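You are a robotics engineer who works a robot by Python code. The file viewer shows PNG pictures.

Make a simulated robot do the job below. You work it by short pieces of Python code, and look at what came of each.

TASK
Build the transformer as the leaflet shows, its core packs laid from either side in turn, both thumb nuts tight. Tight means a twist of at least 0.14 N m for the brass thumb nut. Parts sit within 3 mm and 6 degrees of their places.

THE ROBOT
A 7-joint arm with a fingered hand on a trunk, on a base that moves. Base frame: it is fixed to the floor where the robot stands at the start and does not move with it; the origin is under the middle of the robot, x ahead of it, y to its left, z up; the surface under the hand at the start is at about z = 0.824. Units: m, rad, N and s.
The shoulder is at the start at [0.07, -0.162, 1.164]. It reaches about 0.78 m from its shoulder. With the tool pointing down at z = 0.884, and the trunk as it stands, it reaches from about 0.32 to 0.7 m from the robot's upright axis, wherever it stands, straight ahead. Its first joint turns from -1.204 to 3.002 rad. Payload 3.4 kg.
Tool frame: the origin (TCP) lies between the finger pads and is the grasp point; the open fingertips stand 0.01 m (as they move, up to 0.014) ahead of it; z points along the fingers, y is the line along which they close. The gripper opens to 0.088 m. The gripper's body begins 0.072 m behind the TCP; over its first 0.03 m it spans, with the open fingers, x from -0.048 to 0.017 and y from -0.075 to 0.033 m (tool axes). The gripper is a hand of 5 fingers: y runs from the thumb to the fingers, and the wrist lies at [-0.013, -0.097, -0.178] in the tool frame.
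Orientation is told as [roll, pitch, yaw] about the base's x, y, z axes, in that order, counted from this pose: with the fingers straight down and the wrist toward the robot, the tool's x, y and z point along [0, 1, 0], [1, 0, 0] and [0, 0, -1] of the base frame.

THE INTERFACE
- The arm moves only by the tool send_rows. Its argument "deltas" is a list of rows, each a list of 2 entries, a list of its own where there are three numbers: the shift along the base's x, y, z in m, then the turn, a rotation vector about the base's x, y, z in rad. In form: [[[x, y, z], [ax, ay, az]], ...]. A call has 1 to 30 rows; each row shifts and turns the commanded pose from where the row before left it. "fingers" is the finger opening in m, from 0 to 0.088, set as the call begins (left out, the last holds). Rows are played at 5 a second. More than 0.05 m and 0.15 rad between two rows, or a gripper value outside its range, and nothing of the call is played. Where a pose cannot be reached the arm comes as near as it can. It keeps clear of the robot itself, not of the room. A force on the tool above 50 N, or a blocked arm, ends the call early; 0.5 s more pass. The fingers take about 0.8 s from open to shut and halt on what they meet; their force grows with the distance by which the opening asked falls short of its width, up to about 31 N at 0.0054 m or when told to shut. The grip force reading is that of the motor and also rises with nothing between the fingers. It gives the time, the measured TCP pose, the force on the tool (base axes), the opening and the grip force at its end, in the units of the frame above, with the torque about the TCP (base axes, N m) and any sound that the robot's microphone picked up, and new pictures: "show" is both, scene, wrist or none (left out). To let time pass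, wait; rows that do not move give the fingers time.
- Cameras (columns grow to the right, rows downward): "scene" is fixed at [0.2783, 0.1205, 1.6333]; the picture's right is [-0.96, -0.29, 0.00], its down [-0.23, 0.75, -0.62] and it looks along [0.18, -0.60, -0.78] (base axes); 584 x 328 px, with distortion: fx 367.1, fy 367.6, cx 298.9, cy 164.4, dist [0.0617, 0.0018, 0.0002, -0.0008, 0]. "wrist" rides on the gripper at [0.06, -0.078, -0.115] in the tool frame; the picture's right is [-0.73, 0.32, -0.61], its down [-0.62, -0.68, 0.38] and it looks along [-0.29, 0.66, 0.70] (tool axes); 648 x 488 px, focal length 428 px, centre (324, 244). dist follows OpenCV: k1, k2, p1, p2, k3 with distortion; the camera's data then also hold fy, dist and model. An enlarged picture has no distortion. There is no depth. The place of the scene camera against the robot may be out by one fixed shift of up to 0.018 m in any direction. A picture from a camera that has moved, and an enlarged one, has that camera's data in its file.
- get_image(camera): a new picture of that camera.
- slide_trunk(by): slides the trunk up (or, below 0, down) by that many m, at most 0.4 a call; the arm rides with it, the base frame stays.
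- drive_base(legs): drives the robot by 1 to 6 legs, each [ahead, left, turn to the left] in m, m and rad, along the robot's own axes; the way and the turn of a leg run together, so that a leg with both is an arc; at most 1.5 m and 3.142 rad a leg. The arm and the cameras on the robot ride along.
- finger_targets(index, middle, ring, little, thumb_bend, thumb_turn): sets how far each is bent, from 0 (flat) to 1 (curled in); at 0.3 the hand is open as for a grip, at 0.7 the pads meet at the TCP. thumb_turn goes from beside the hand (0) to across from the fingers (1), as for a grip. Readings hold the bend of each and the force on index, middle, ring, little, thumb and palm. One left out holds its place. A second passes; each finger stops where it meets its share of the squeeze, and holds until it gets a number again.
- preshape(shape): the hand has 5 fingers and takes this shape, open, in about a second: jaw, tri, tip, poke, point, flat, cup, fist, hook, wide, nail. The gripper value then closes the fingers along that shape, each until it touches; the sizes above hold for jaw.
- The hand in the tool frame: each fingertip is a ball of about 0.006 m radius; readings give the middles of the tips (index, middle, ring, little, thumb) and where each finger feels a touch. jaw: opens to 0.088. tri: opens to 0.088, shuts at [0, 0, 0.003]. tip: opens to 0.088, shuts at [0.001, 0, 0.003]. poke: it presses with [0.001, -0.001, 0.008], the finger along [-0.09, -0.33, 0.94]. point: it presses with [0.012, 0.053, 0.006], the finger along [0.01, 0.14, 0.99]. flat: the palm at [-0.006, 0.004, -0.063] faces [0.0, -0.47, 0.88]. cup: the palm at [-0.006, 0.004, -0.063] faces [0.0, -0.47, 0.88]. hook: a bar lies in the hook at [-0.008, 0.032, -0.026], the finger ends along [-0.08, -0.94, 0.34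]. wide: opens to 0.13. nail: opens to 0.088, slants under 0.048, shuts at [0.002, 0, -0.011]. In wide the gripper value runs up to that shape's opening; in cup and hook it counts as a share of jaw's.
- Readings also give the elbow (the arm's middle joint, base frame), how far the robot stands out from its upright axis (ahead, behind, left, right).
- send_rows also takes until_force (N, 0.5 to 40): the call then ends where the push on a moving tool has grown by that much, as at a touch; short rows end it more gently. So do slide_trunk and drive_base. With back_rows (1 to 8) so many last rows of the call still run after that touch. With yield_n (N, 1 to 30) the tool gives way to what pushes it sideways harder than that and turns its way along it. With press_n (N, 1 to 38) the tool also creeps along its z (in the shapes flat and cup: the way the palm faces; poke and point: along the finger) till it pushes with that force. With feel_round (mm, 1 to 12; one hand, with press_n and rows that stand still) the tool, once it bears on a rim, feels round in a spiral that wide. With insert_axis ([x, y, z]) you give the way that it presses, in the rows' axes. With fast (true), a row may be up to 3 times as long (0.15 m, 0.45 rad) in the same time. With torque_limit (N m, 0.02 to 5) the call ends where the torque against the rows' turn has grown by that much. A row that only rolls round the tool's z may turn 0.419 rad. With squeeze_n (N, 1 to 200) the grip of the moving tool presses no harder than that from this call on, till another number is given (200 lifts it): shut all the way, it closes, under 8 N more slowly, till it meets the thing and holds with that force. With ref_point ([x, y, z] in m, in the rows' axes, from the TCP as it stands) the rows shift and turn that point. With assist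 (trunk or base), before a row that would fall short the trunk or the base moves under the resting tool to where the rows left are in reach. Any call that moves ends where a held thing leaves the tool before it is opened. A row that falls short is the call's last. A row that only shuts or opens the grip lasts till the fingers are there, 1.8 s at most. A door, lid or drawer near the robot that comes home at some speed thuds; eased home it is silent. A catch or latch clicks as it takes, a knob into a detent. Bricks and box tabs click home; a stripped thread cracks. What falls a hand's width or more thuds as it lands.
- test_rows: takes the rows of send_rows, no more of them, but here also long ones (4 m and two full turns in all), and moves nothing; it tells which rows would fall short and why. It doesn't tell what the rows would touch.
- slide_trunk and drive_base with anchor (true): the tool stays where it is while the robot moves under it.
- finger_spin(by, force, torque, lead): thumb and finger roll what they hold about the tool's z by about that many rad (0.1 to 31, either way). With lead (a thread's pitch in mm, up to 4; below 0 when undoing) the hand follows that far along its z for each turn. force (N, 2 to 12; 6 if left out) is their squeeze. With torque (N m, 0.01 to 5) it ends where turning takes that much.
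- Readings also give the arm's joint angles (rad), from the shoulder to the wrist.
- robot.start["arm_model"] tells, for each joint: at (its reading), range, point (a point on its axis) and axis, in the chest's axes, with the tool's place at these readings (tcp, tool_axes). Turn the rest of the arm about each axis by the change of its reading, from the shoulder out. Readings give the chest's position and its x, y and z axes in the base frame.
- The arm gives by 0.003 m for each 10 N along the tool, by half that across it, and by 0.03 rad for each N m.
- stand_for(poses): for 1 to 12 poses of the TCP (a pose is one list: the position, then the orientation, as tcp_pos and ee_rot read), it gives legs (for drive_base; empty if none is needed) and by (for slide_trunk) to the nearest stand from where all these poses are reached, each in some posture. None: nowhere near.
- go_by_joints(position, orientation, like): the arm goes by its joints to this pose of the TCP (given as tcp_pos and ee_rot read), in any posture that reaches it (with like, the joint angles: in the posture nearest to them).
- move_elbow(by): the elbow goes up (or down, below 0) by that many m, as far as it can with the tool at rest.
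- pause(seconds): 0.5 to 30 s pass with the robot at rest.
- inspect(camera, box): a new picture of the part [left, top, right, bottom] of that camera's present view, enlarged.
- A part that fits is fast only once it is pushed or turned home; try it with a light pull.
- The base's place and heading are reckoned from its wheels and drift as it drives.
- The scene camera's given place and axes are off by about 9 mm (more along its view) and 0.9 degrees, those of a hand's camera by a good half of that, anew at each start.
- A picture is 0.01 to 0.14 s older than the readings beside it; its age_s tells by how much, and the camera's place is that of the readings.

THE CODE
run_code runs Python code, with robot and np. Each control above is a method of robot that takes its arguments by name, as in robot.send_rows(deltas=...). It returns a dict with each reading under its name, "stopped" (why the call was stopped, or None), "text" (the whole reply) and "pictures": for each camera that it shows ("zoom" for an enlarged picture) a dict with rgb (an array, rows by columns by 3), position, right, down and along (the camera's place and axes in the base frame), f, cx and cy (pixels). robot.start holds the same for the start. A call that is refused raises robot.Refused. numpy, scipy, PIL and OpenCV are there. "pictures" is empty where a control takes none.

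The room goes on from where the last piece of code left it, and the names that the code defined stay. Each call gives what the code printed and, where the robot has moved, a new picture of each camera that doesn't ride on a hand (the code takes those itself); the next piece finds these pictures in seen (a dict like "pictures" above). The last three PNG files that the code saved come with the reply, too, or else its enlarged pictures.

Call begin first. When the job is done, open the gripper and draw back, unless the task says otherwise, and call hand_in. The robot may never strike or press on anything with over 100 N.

Request:
begin()

```text
The code runs in /workdir/runs/start0.
time: 0.0
tcp_pos: [0.4188, -0.3526, 1.1736]
ee_rot: [0.001, -0.001, 0.002]
wrist_force: [0.2, 1.0, 0.9]
moment: [-0.01, -0.01, -0.01]
grip_width: 0.0876
grasp_force: 0.1
shape: jaw
bend: [0.3, 0.3, 0.3, 0.3, 0.3, 0.97]
finger forces: [0.0, 0.0, 0.1, 0.1, 0.0, 0.1]
fingertips: [[0.0052, 0.0492, 0.0021], [-0.0082, 0.0497, 0.0025], [-0.0233, 0.0502, -0.0005], [-0.0363, 0.0476, -0.0161], [0.0003, -0.0504, 0.0012]]
joint angles: [0.07, 1.888, 0.356, 1.932, -1.398, 1.255, -2.665]
elbow: [0.0897, -0.4541, 1.2706]
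trunk travel left (down, up): [-0.65, 0.29]
robot x, y, heading: [-0.0032, 0.003, -0.002]
stands out: [0.483, 0.261, 0.261, 0.526]
chest position: [0.0007, -0.0036, 1.1633]
chest axes: [[1.0, 0.0, 0.0], [0.0, 1.0, 0.0024], [0.0, -0.0024, 1.0]]
at 0 s; pictures: scene
```

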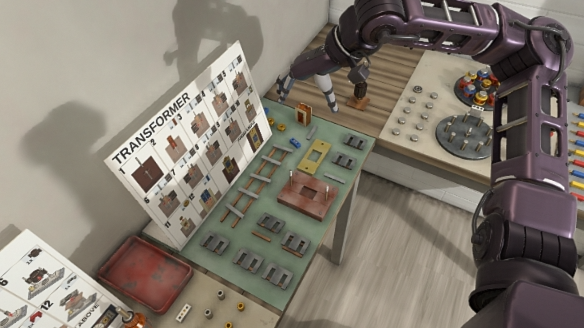

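```python
from PIL import Image
import cv2, json
print(robot.start.keys())
for k,v in robot.start.items():
    if k not in('pictures','text'): print(k,v)
def sv(p,name,sc=1):
    im=Image.fromarray(np.asarray(p['rgb']).astype(np.uint8))
    if sc!=1: im=im.resize((int(im.width*sc),int(im.height*sc)),Image.LANCZOS)
    im.save(name)
r=robot.inspect(camera='scene',box=[100,35,280,255]); print(r['text']); p=r['pictures']['zoom']; print({k:v for k,v in p.items() if k!='rgb'}, p['rgb'].shape); sv(p,'a.png')
r=robot.inspect(camera='scene',box=[180,95,380,315]); p=r['pictures']['zoom']; sv(p,'b.png')
r=robot.get_image(camera='wrist'); p=r['pictures']['wrist']; sv(p,'c.png');print({k:v for k,v in p.items() if k!='rgb'})
```

```text
dict_keys(['stopped', 'text', 'time', 'tcp_pos', 'ee_rot', 'wrist_force', 'moment', 'grip_width', 'grasp_force', 'shape', 'bend', 'finger forces', 'fingertips', 'joint angles', 'elbow', 'trunk travel left (down, up)', 'robot x, y, heading', 'stands out', 'chest position', 'chest axes', 'pictures', 'arm_model'])
stopped None
time 0.0
tcp_pos [0.4188, -0.3526, 1.1736]
ee_rot [0.001, -0.001, 0.002]
wrist_force [0.2, 1.0, 0.9]
moment [-0.01, -0.01, -0.01]
grip_width 0.0876
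grasp_force 0.1
shape jaw
bend [0.3, 0.3, 0.3, 0.3, 0.3, 0.97]
finger forces [0.0, 0.0, 0.1, 0.1, 0.0, 0.1]
fingertips [[0.0052, 0.0492, 0.0021], [-0.0082, 0.0497, 0.0025], [-0.0233, 0.0502, -0.0005], [-0.0363, 0.0476, -0.0161], [0.0003, -0.0504, 0.0012]]
joint angles [0.07, 1.888, 0.356, 1.932, -1.398, 1.255, -2.665]
elbow [0.0897, -0.4541, 1.2706]
trunk travel left (down, up) [-0.65, 0.29]
robot x, y, heading [-0.0032, 0.003, -0.002]
stands out [0.483, 0.261, 0.261, 0.526]
chest position [0.0007, -0.0036, 1.1633]
chest axes [[1.0, 0.0, 0.0], [0.0, 1.0, 0.0024], [0.0, -0.0024, 1.0]]
arm_model {'at': [0.07051, 1.88914, 0.35517, 1.93156, -1.39731, 1.25507, -2.66547], 'range': [[-1.15192, 2.96706], [-0.40143, 2.56563], [-2.56563, 2.56563], [0.03491, 2.51327], [-2.86234, 2.86234], [-1.41372, 1.41372], [-3.00197, 3.00197]], 'point': [[0.07, -0.0924, 0.0002], [0.07, -0.1589, 0.0004], [0.0679, -0.2469, 0.0295], [0.0891, -0.449, 0.1088], [0.1697, -0.4366, 0.1428], [0.3225, -0.3589, 0.1887], [0.3556, -0.359, 0.1448]], 'axis': [[0.0, -1.0, 0.0024], [-0.9975, -0.0002, -0.0704], [-0.022, -0.949, 0.3144], [-0.4097, 0.2955, 0.8631], [0.861, 0.4377, 0.2589], [-0.3675, 0.8874, -0.2782], [0.6015, -0.0014, -0.7989]], 'slides': [False, False, False, False, False, False, False], 'tcp': [0.4193, -0.3467, 0.0109], 'tool_axes': [[-0.0015, 1.0, -0.0029], [1.0, 0.0015, -0.0004], [-0.0004, -0.0029, -1.0]]}
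1.50 times; it has an f, cx and cy of its own
{'position': array([0.2783, 0.1205, 1.6333]), 'right': array([-0.9576, -0.2881,  0.    ]), 'down': array([-0.2255,  0.7497, -0.6221]), 'along': array([ 0.1792, -0.5957, -0.7829]), 'f': 550.2, 'cx': 433.9, 'cy': 192.1, 'age_s': 0.096} (327, 584, 3)
{'position': array([ 0.341 , -0.2913,  1.2883]), 'right': array([ 0.3241, -0.7262,  0.6063]), 'down': array([-0.6804, -0.6242, -0.384 ]), 'along': array([ 0.6573, -0.2881, -0.6964]), 'f': 427.7, 'cx': 324.0, 'cy': 244.0, 'age_s': 0.045}
at 0 s; pictures: a.png, b.png, c.png
```

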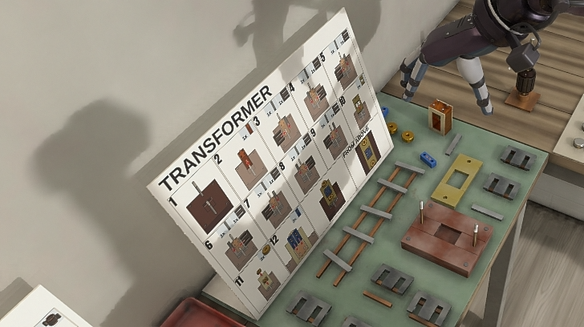

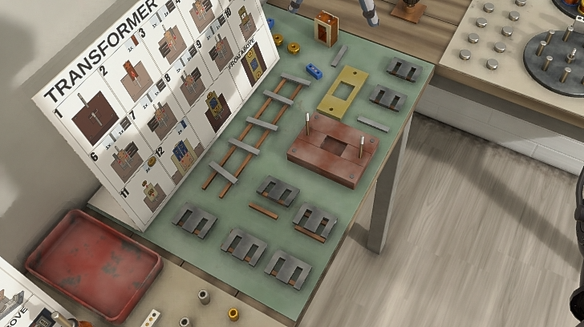

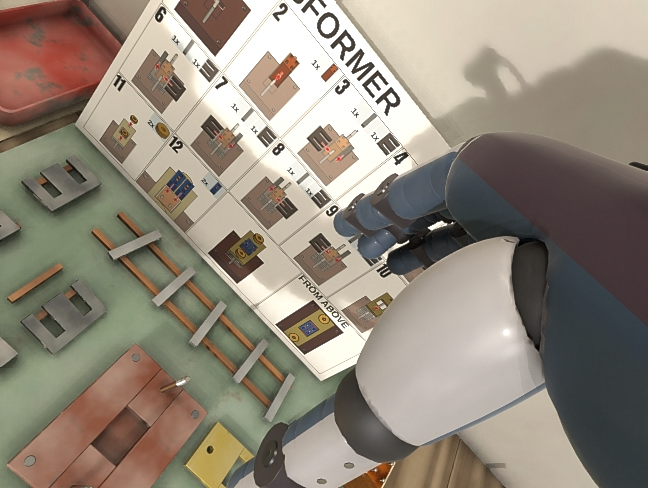

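```python
def zoom(cam,box):
    r=robot.inspect(camera=cam,box=[int(b) for b in box]); return r['pictures']['zoom']
a=zoom('wrist',[90,0,290,150]); sv(a,'a.png',1.5)
a=zoom('wrist',[230,30,430,180]); sv(a,'b.png',1.5)
a=zoom('wrist',[120,120,320,270]); sv(a,'c.png',1.5)
```

```text
at 0 s; pictures: a.png, b.png, c.png
```

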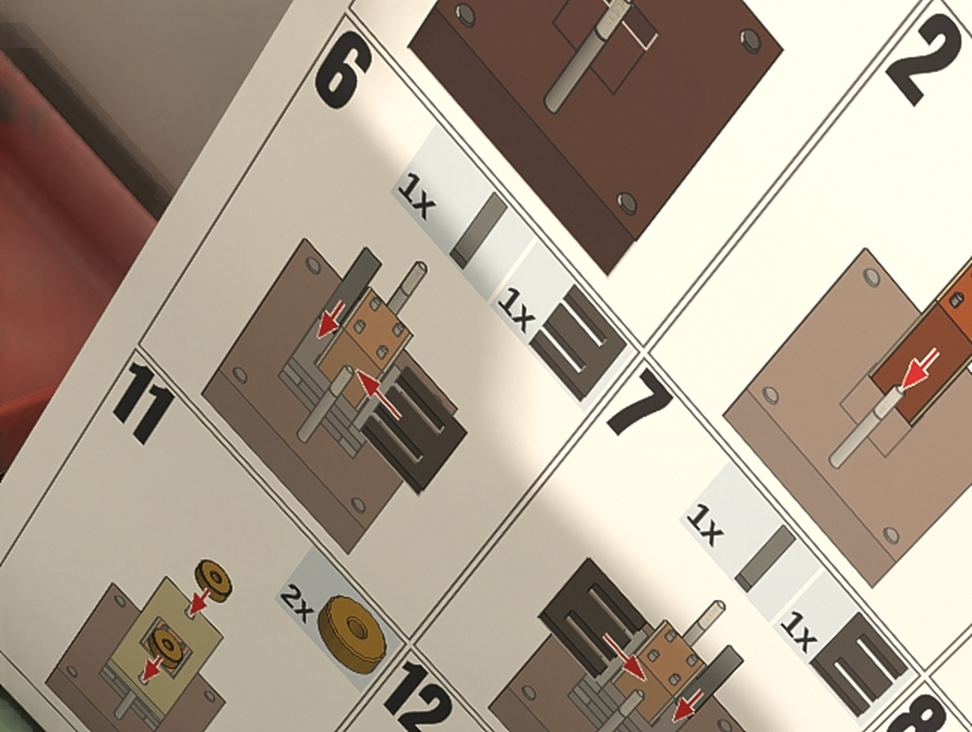

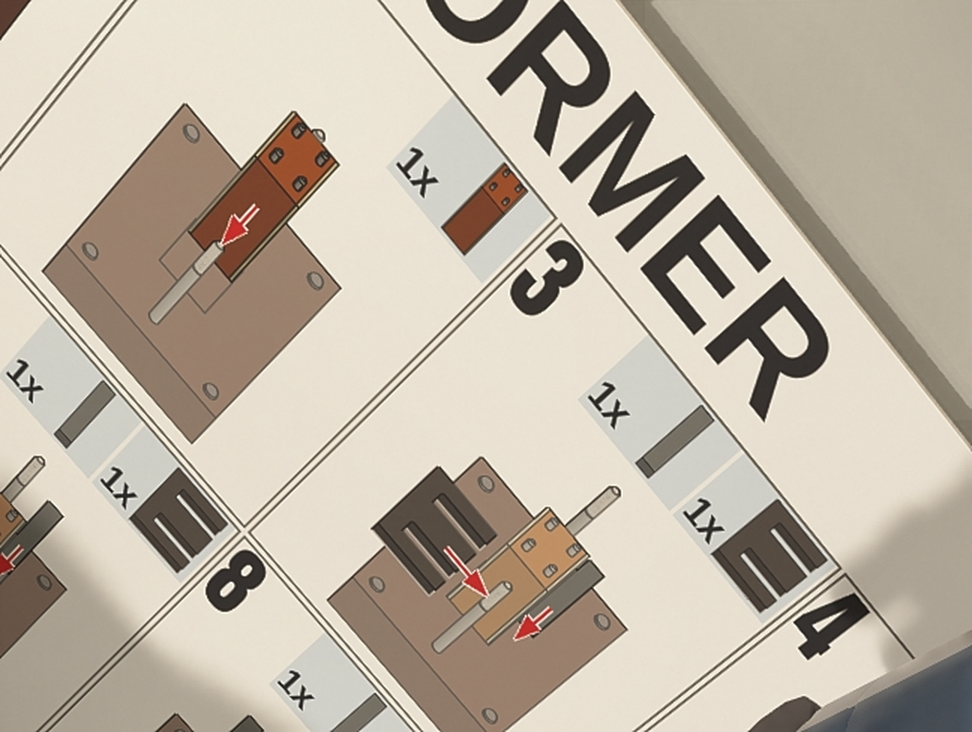

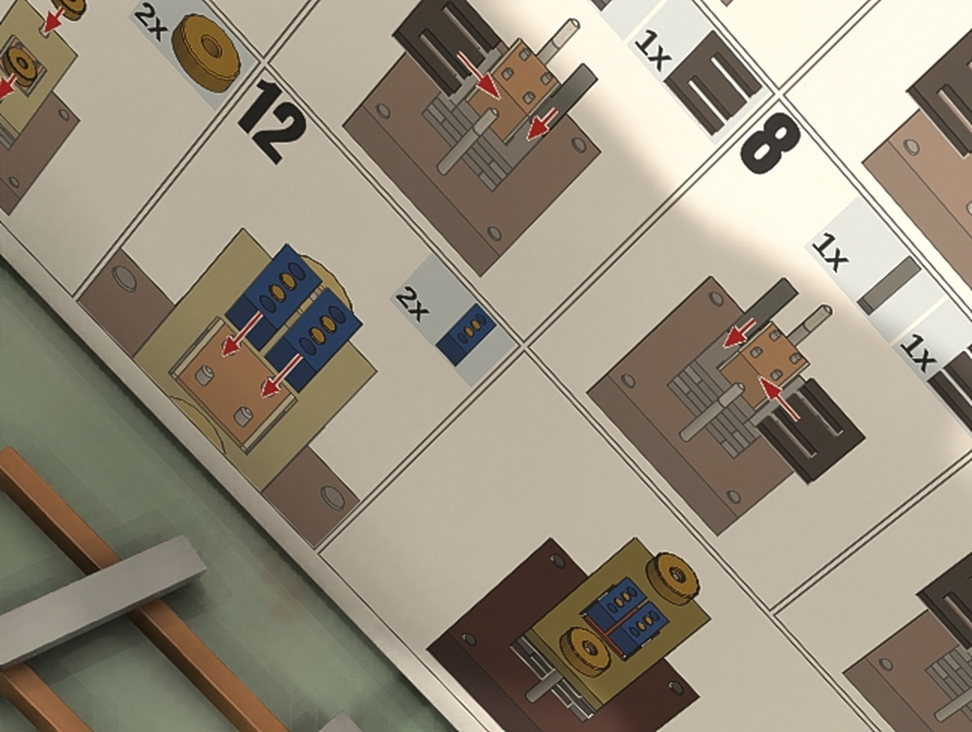

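```python
a=zoom('wrist',[240,220,420,355]); sv(a,'a.png',1.5)
a=zoom('scene',[190,45,290,155]); sv(a,'b.png',2)
a=zoom('scene',[255,95,375,165]); sv(a,'c.png',2)
```

```text
at 0 s; pictures: a.png, b.png, c.png
```

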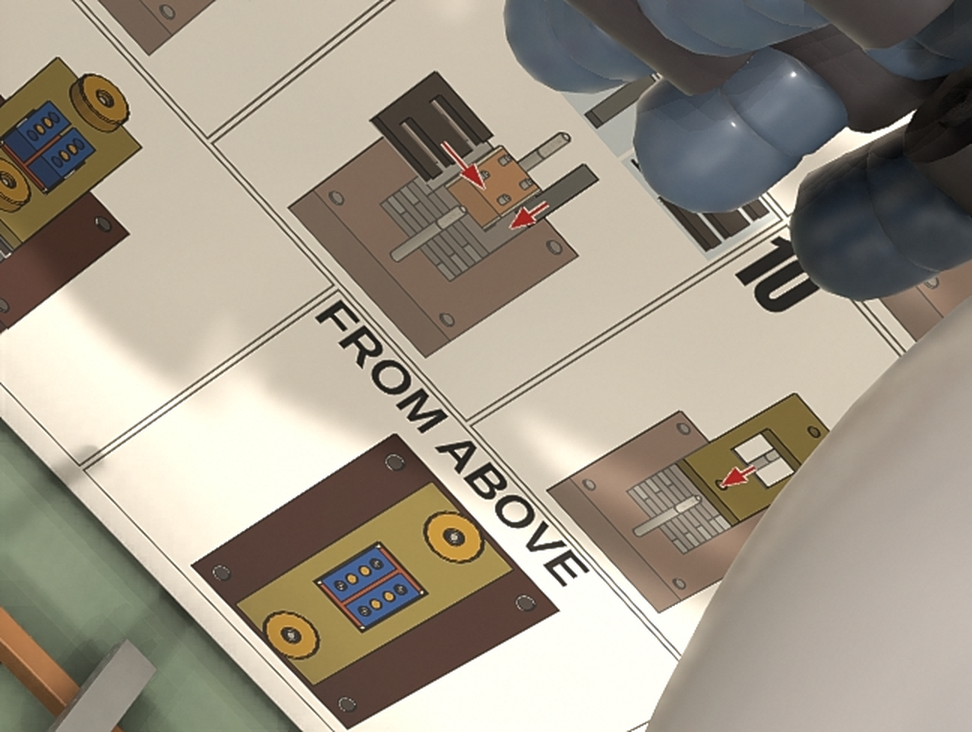

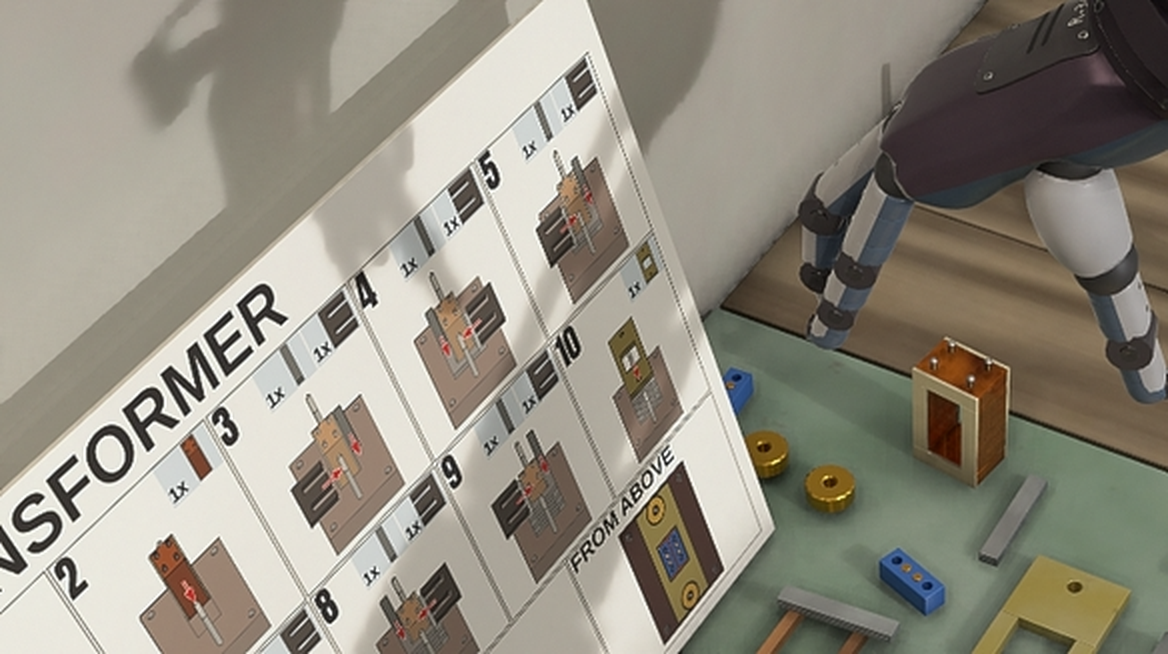

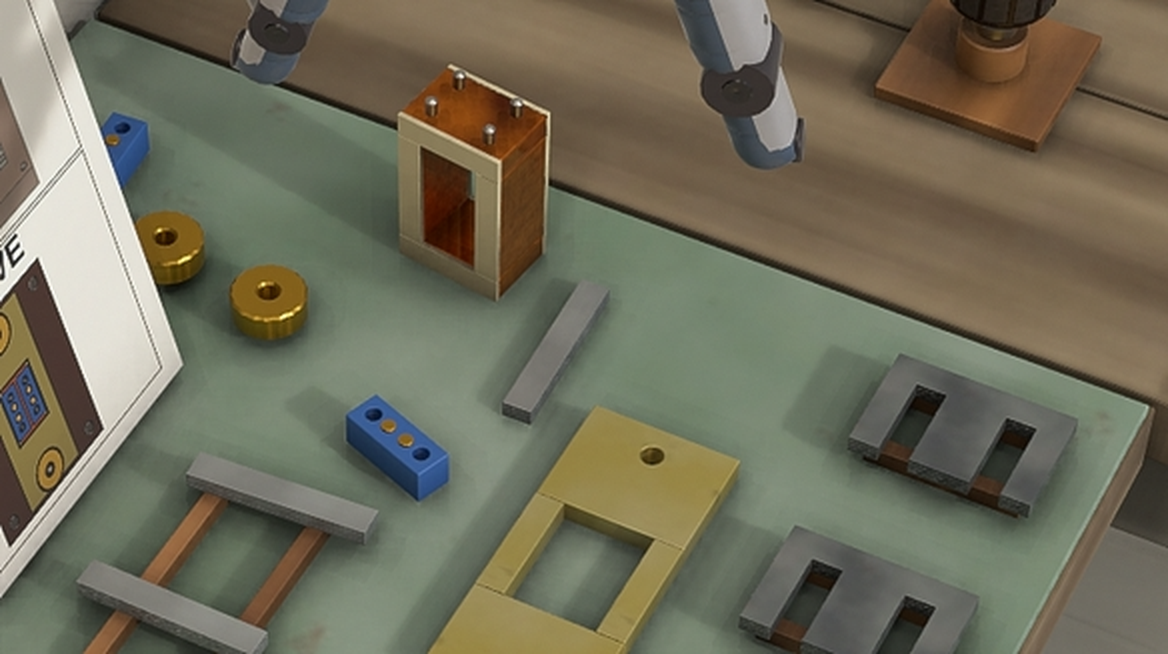

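```python
a=zoom('scene',[255,160,365,230]); sv(a,'a.png',2)
a=zoom('scene',[190,205,330,295]); sv(a,'b.png',2)
a=zoom('scene',[210,135,320,230]); sv(a,'c.png',2)
```

```text
at 0 s; pictures: a.png, b.png, c.png
```

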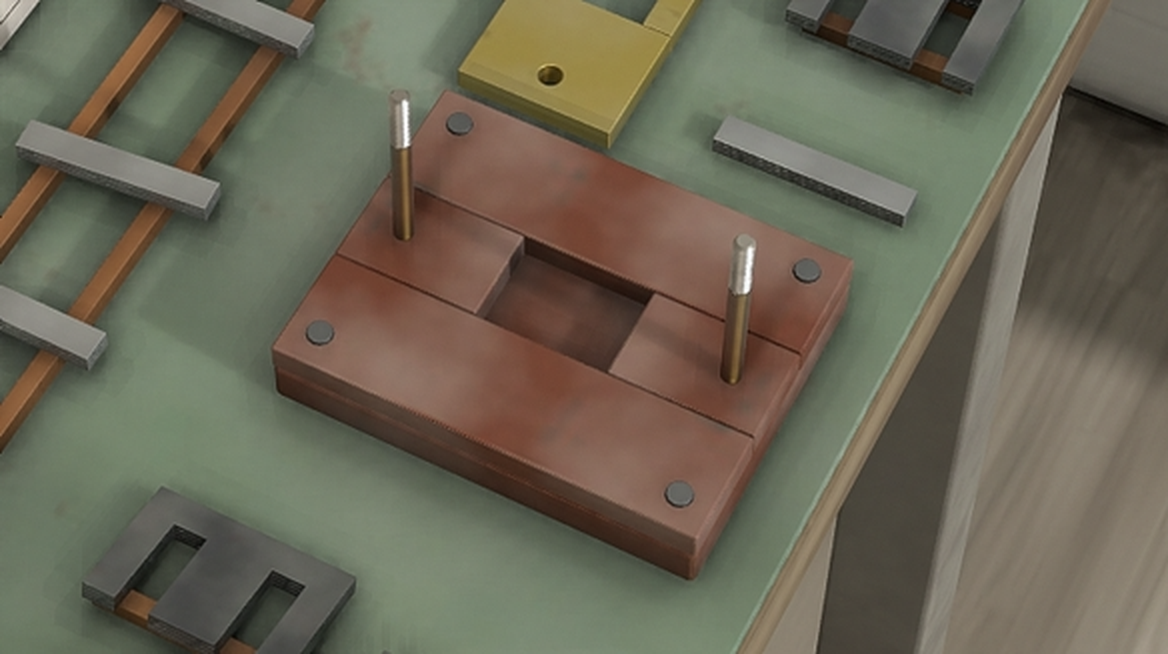

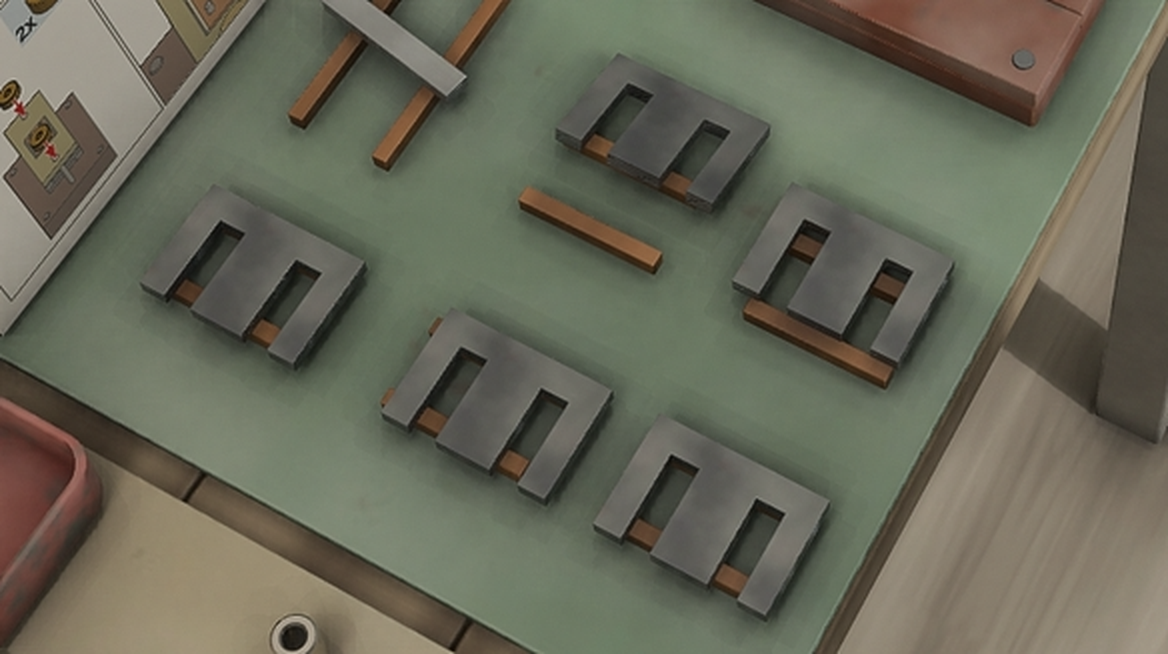

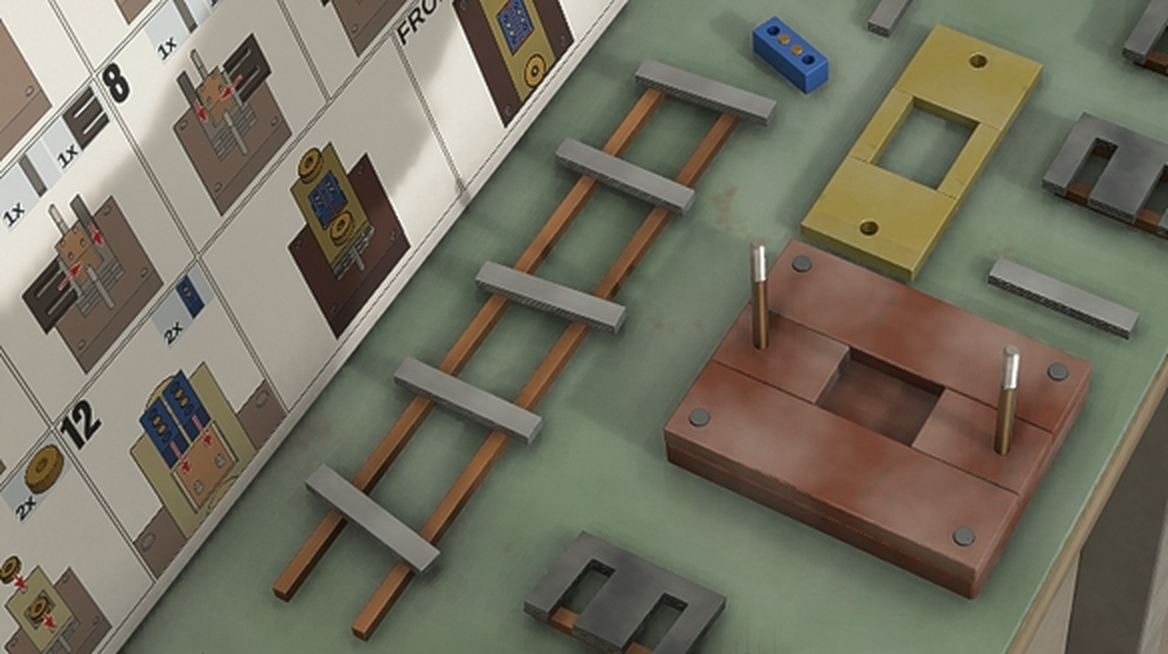

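```python
import time
from scipy.spatial.transform import Rotation as Rot
from scipy.optimize import least_squares
R0=np.array([[0,1,0],[1,0,0],[0,0,-1.]]).T
def Rof(e): return Rot.from_euler('xyz',e).as_matrix()@R0
def eof(R): return Rot.from_matrix(R@R0.T).as_euler('xyz')
def camR(p): return np.array([p['right'],p['down'],p['along']]).T
def proj(p,X):
    X=np.atleast_2d(X); c=(X-p['position'])@camR(p)
    return np.stack([p['f']*c[:,0]/c[:,2]+p['cx'],p['f']*c[:,1]/c[:,2]+p['cy']],1)
def ray(p,u,v):
    d=camR(p)@np.array([(u-p['cx'])/p['f'],(v-p['cy'])/p['f'],1]); return d/np.linalg.norm(d)
def onz(p,u,v,z):
    d=ray(p,u,v); return p['position']+d*(z-p['position'][2])/d[2]
def ortho(p,x0,x1,y0,y1,z,res=0.0005,grid=0.02):
    # picture: up=+x, left=+y
    xs=np.arange(x1,x0,-res); ys=np.arange(y1,y0,-res)
    X,Y=np.meshgrid(xs,ys,indexing='ij'); P=np.stack([X.ravel(),Y.ravel(),np.full(X.size,z)],1)
    uv=proj(p,P).astype(np.float32).reshape(len(xs),len(ys),2)
    im=cv2.remap(np.asarray(p['rgb']).astype(np.uint8),uv[...,0],uv[...,1],cv2.INTER_CUBIC)
    if grid:
        for x in np.arange(np.ceil(x0/grid)*grid,x1,grid):
            r=int(round((x1-x)/res)); cv2.line(im,(0,r),(12,r),(255,255,0),1); cv2.putText(im,'%.3f'%x,(14,r+4),0,0.38,(255,255,0),1)
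            for y in np.arange(np.ceil(y0/grid)*grid,y1,grid):
                c=int(round((y1-y)/res)); cv2.drawMarker(im,(c,r),(255,0,255),cv2.MARKER_CROSS,5,1)
        for y in np.arange(np.ceil(y0/grid)*grid,y1,grid):
            c=int(round((y1-y)/res)); cv2.putText(im,'%.3f'%y,(c-20,12),0,0.35,(255,255,0),1)
    return im
S0=zoom('scene',[180,90,390,320]); 
im=ortho(S0,0.26,0.70,-0.70,-0.05,0.826,0.0005,0.05); Image.fromarray(im).save('a.png')
```

```text
at 0 s; pictures: a.png
```

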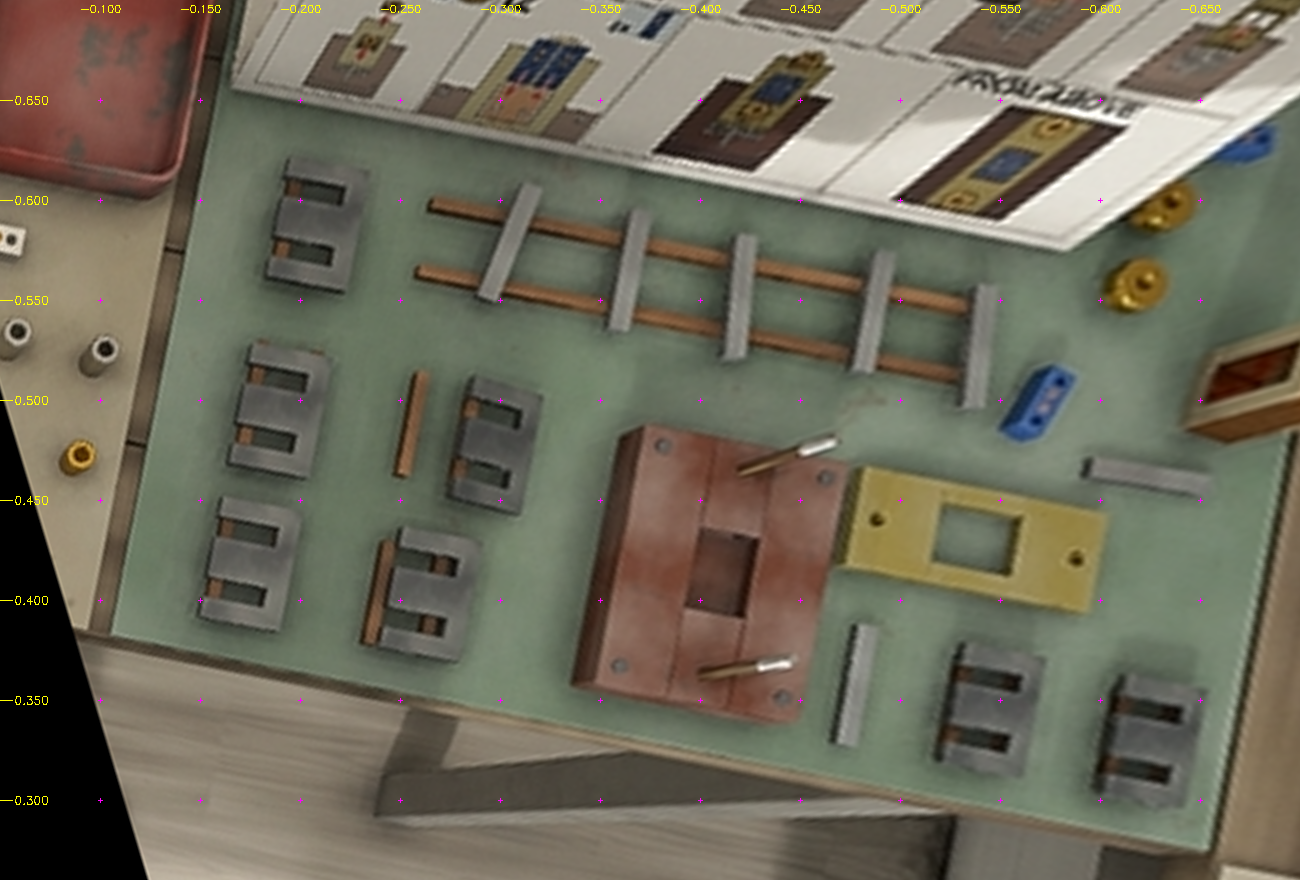

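```python
import pickle
ST=dict(robot.start)
def upd(r):
    global ST
    if 'tcp_pos' in r: ST=r
    return r
def pos(): return np.array(ST['tcp_pos'],float)
def Rn(): return Rof(ST['ee_rot'])
def brief(r=None):
    r=r or ST
    print('t',r['time'],'p',r['tcp_pos'],'e',r['ee_rot'],'F',r['wrist_force'],'M',r['moment'],'w',r['grip_width'],'g',r['grasp_force'],'ff',r.get('finger forces'),'stop',r['stopped'])
def rows_to(p,R=None,step=0.04,rstep=0.12,n=None):
    dp=np.array(p,float)-pos()
    rv=np.zeros(3) if R is None else Rot.from_matrix(R@Rn().T).as_rotvec()
    n=n or int(max(1,np.ceil(np.linalg.norm(dp)/step),np.ceil(np.linalg.norm(rv)/rstep)))
    return [[(dp/n).tolist(),(rv/n).tolist()] for _ in range(n)]
Z=[[0,0,0],[0,0,0]]
def send(rows,**k):
    r=upd(robot.send_rows(deltas=rows,**k)); return r
def move(p,R=None,step=0.04,rstep=0.12,**k):
    rows=rows_to(p,R,step,rstep)
    for i in range(0,len(rows),30):
        r=send(rows[i:i+30],**k)
        if r['stopped']: print('STOP',r['stopped']); break
    return r
def Ry_(yaw,pitch=0,roll=0): return Rof([roll,pitch,yaw])
def wimg():
    p=robot.get_image(camera='wrist')['pictures']['wrist']; p['tcp']=pos(); p['R']=Rn(); return p
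def wzoom(box):
    p=zoom('wrist',box); p['tcp']=pos(); p['R']=Rn(); return p
def tile(ims,name,cols=2):
    ims=[np.asarray(i['rgb'] if isinstance(i,dict) else i).astype(np.uint8) for i in ims]
    h=max(i.shape[0] for i in ims); w=max(i.shape[1] for i in ims)
    rows=(len(ims)+cols-1)//cols; o=np.zeros((rows*h,cols*w,3),np.uint8)
    for k,i in enumerate(ims): o[(k//cols)*h:(k//cols)*h+i.shape[0],(k%cols)*w:(k%cols)*w+i.shape[1]]=i
    Image.fromarray(o).save(name)
r=move([0.40,-0.40,1.05],Ry_(-0.19)); print(r['text'])
ims=[]
for s in ['tri','tip','nail','fist']:
    r=upd(robot.preshape(shape=s)); print(s,r['fingertips'],r['bend'],r['grip_width']); ims.append(wimg())
tile(ims,'a.png')
```

```text
time: 1.5
tcp_pos: [0.399, -0.4004, 1.0476]
ee_rot: [0.0, 0.001, -0.188]
wrist_force: [0.5, -0.7, 0.3]
moment: [-0.01, 0.01, 0.01]
grip_width: 0.0877
grasp_force: 0.1
shape: jaw
bend: [0.3, 0.3, 0.3, 0.3, 0.3, 0.97]
finger forces: [0.1, 0.0, 0.0, 0.0, 0.0, 0.0]
fingertips: [[0.0052, 0.0492, 0.0021], [-0.0082, 0.0497, 0.0025], [-0.0233, 0.0502, -0.0005], [-0.0363, 0.0476, -0.0161], [0.0003, -0.0504, 0.0012]]
joint angles: [0.538, 1.88, -0.513, 2.112, -1.728, 0.949, -2.429]
elbow: [0.0483, -0.4591, 1.2443]
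joints allow a turn about the tool's z of: [1.92, -0.349]
trunk travel left (down, up): [-0.65, 0.29]
robot x, y, heading: [-0.0032, 0.003, -0.002]
stands out: [0.463, 0.261, 0.261, 0.532]
chest position: [0.0005, -0.0036, 1.163]
chest axes: [[1.0, 0.0, 0.0001], [0.0, 1.0, 0.0023], [-0.0001, -0.0023, 1.0]]
tri [[0.0074, 0.0489, 0.0023], [-0.0076, 0.0501, 0.0026], [-0.021, -0.0062, -0.0428], [-0.0309, -0.0071, -0.0471], [0.0003, -0.0504, 0.0012]] [0.31, 0.3, 0.92, 0.93, 0.3, 0.97] 0.0864
tip [[-0.0006, 0.0487, 0.002], [-0.0081, -0.0029, -0.0349], [-0.0204, -0.0061, -0.0458], [-0.0316, -0.0069, -0.05], [0.0003, -0.0504, 0.0012]] [0.31, 0.9, 0.95, 0.96, 0.3, 0.97] 0.0829
nail [[-0.0006, 0.0487, 0.002], [-0.0078, -0.004, -0.0384], [-0.0204, -0.0061, -0.0458], [-0.0316, -0.0069, -0.05], [0.0003, -0.0504, 0.0012]] [0.31, 0.93, 0.95, 0.96, 0.3, 0.97] 0.0829
fist [[0.0035, -0.0051, -0.0461], [-0.008, -0.0077, -0.0442], [-0.021, -0.0081, -0.0502], [-0.0315, -0.0087, -0.0517], [0.0171, 0.0177, -0.0151]] [0.98, 0.96, 0.98, 0.96, 0.89, 0.63] 0.0003
at 6 s; pictures: scene, a.png
```

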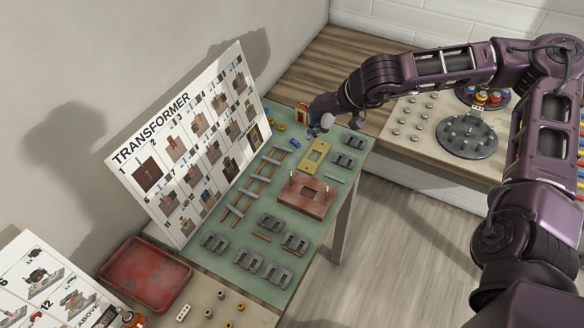

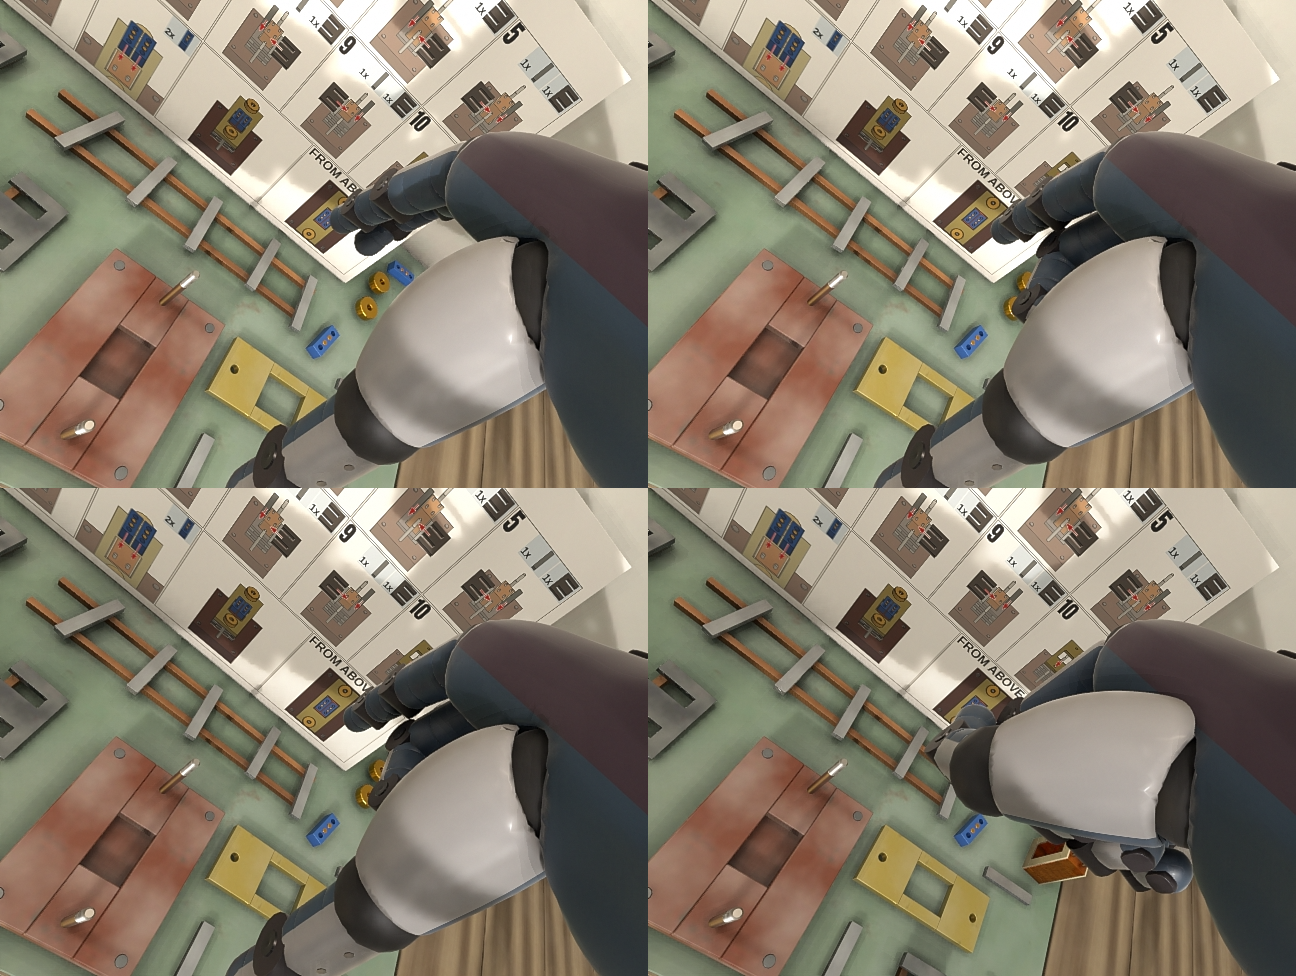

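```python
def hires(s=3,box=(0,0,648,488),cam='wrist'):
    W,H=(648,488) if cam=='wrist' else (584,328)
    w,h=W//s,H//s
    tiles=[]
    xs=list(range(box[0],box[2]-w//4,w-4)); ys=list(range(box[1],box[3]-h//4,h-4))
    for y in ys:
        for x in xs:
            x_=min(x,W-w); y_=min(y,H-h)
            tiles.append(zoom(cam,[x_,y_,x_+w,y_+h]))
    f=tiles[0]['f']
    x0=min(-t['cx']*f/t['f'] for t in tiles); y0=min(-t['cy']*f/t['f'] for t in tiles)
    x1=max((W-t['cx'])*f/t['f'] for t in tiles); y1=max((H-t['cy'])*f/t['f'] for t in tiles)
    out=np.zeros((int(y1-y0),int(x1-x0),3),np.uint8); cx,cy=-x0,-y0
    for t in tiles:
        k=f/t['f']; M=np.array([[k,0,cx-k*t['cx']],[0,k,cy-k*t['cy']]])
        im=cv2.warpAffine(np.asarray(t['rgb']).astype(np.uint8),M,(out.shape[1],out.shape[0]),flags=cv2.INTER_CUBIC,borderMode=cv2.BORDER_REPLICATE)
        m=cv2.warpAffine(np.ones(t['rgb'].shape[:2],np.uint8),M,(out.shape[1],out.shape[0]),flags=cv2.INTER_NEAREST)
        out[m>0]=im[m>0]
    p={k:tiles[0][k] for k in('position','right','down','along')}
    p.update(rgb=out,f=f,cx=cx,cy=cy,tcp=pos(),R=Rn(),q=ST['joint angles'])
    return p
V=[]
t=time.time(); V.append(hires(2)); print(time.time()-t,V[0]['rgb'].shape,V[0]['f'],V[0]['cx'],V[0]['cy'])
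for yaw in [-2.4,-1.8,-1.2,0.4,1.0,1.5,2.2,2.9]:
    r=robot.test_rows(deltas=[[[0,0,-0.1],[0,0,0]],[[0,0,0],[0,0,yaw+0.19]]]); print(yaw,r['text'])
sv(V[0],'a.png')
```

```text
2.5976922512054443 (968, 1288, 3) 855.4 648.0 488.0
-2.4 every row is in reach
fingertips at the last pose, as now bent (base frame): [[0.407, -0.398, 0.996], [0.4, -0.388, 0.994], [0.392, -0.377, 1.0], [0.386, -0.369, 1.002], [0.4, -0.423, 0.966]]
-1.8 every row is in reach
fingertips at the last pose, as now bent (base frame): [[0.406, -0.394, 0.996], [0.394, -0.39, 0.994], [0.382, -0.386, 1.0], [0.371, -0.382, 1.002], [0.414, -0.419, 0.966]]
-1.2 every row is in reach
fingertips at the last pose, as now bent (base frame): [[0.403, -0.392, 0.996], [0.391, -0.395, 0.994], [0.378, -0.398, 1.0], [0.368, -0.401, 1.002], [0.424, -0.408, 0.966]]
0.4 every row is in reach
fingertips at the last pose, as now bent (base frame): [[0.395, -0.396, 0.996], [0.397, -0.408, 0.994], [0.402, -0.421, 1.0], [0.405, -0.431, 1.002], [0.409, -0.375, 0.966]]
1.0 every row is in reach
fingertips at the last pose, as now bent (base frame): [[0.395, -0.4, 0.996], [0.404, -0.408, 0.994], [0.414, -0.416, 1.0], [0.423, -0.423, 1.002], [0.395, -0.374, 0.966]]
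1.5 every row is in reach
fingertips at the last pose, as now bent (base frame): [[0.396, -0.403, 0.996], [0.408, -0.406, 0.994], [0.421, -0.408, 1.0], [0.432, -0.409, 1.002], [0.384, -0.38, 0.966]]
2.2 would fall short: row 2 (row 2: joint 2, 5, 6 at its end (1 is at the shoulder); short by 0.002 m and 0.209 rad; the last pose is in reach with the trunk moved by 0.05 m; with assist the robot looks for a place from which the rows are in reach)
fingertips at the last pose, as now bent (base frame): [[0.4, -0.404, 0.996], [0.411, -0.399, 0.994], [0.422, -0.392, 1.0], [0.432, -0.387, 1.002], [0.376, -0.395, 0.966]]
2.9 would fall short: row 2 (row 2: joint 2, 5, 6 at its end (1 is at the shoulder); short by 0.003 m and 0.89 rad; the last pose is in reach with the trunk moved by 0.05 m; with assist the robot looks for a place from which the rows are in reach)
fingertips at the last pose, as now bent (base frame): [[0.404, -0.403, 0.996], [0.409, -0.392, 0.994], [0.413, -0.38, 1.0], [0.417, -0.369, 1.002], [0.38, -0.412, 0.966]]
at 6 s; pictures: scene, a.png
```

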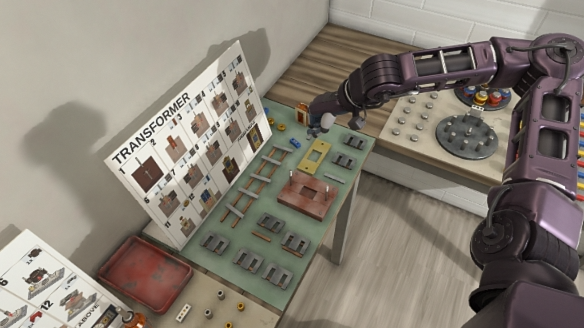

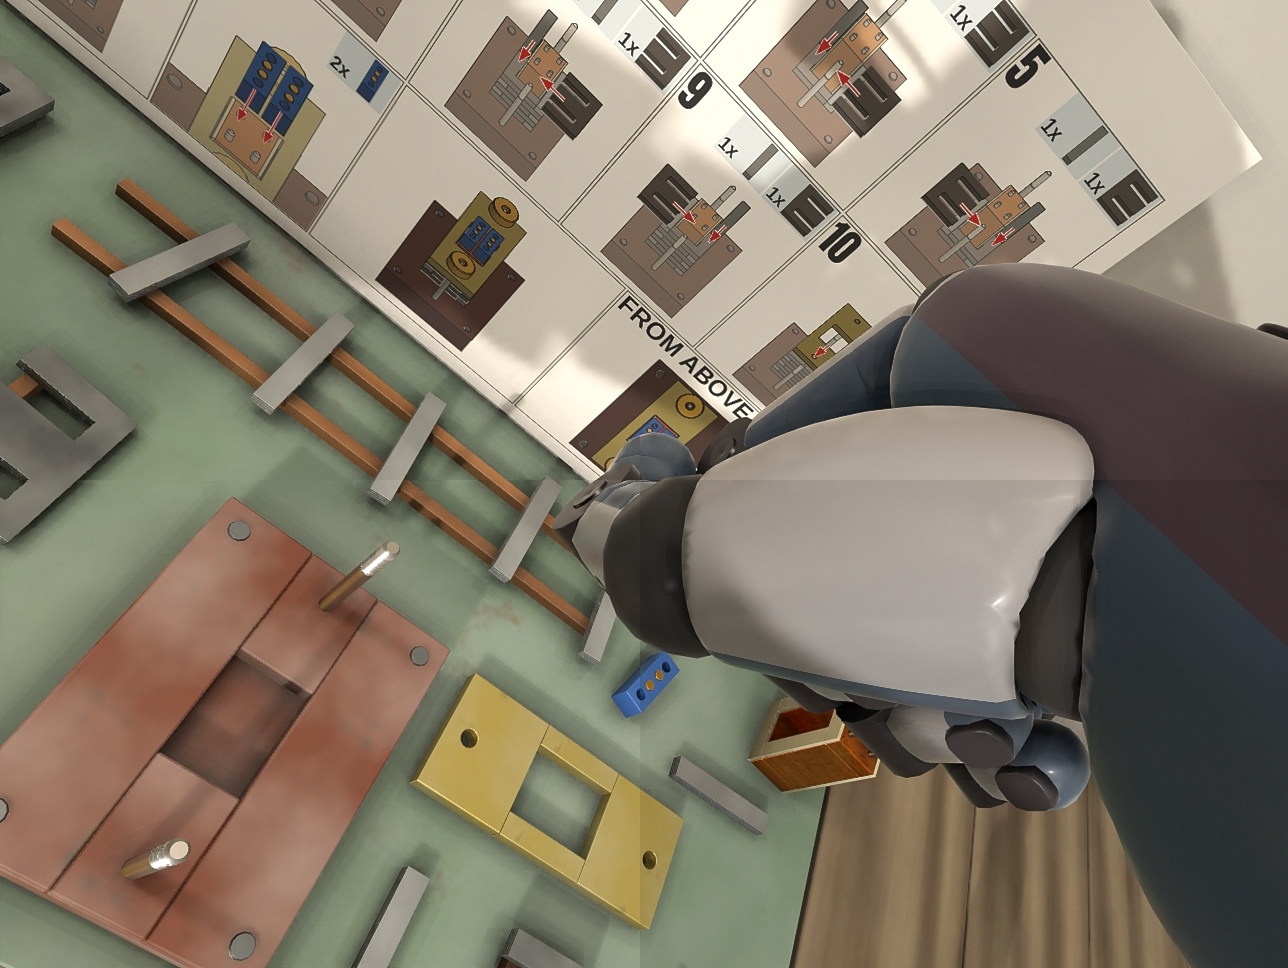

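```python
a=wzoom([70,315,178,396]); b=wzoom([350,330,458,411]); c=wzoom([85,10,193,111]); d=wzoom([170,90,278,180])
tile([a,b,c,d],'a.png')
a=zoom('scene',[290,180,330,205]); b=zoom('scene',[283,100,328,128]); c=zoom('scene',[120,150,175,195]); d=zoom('scene',[160,130,200,165])
tile([a,b,c,d],'b.png')
```

```text
at 6 s; pictures: a.png, b.png
```

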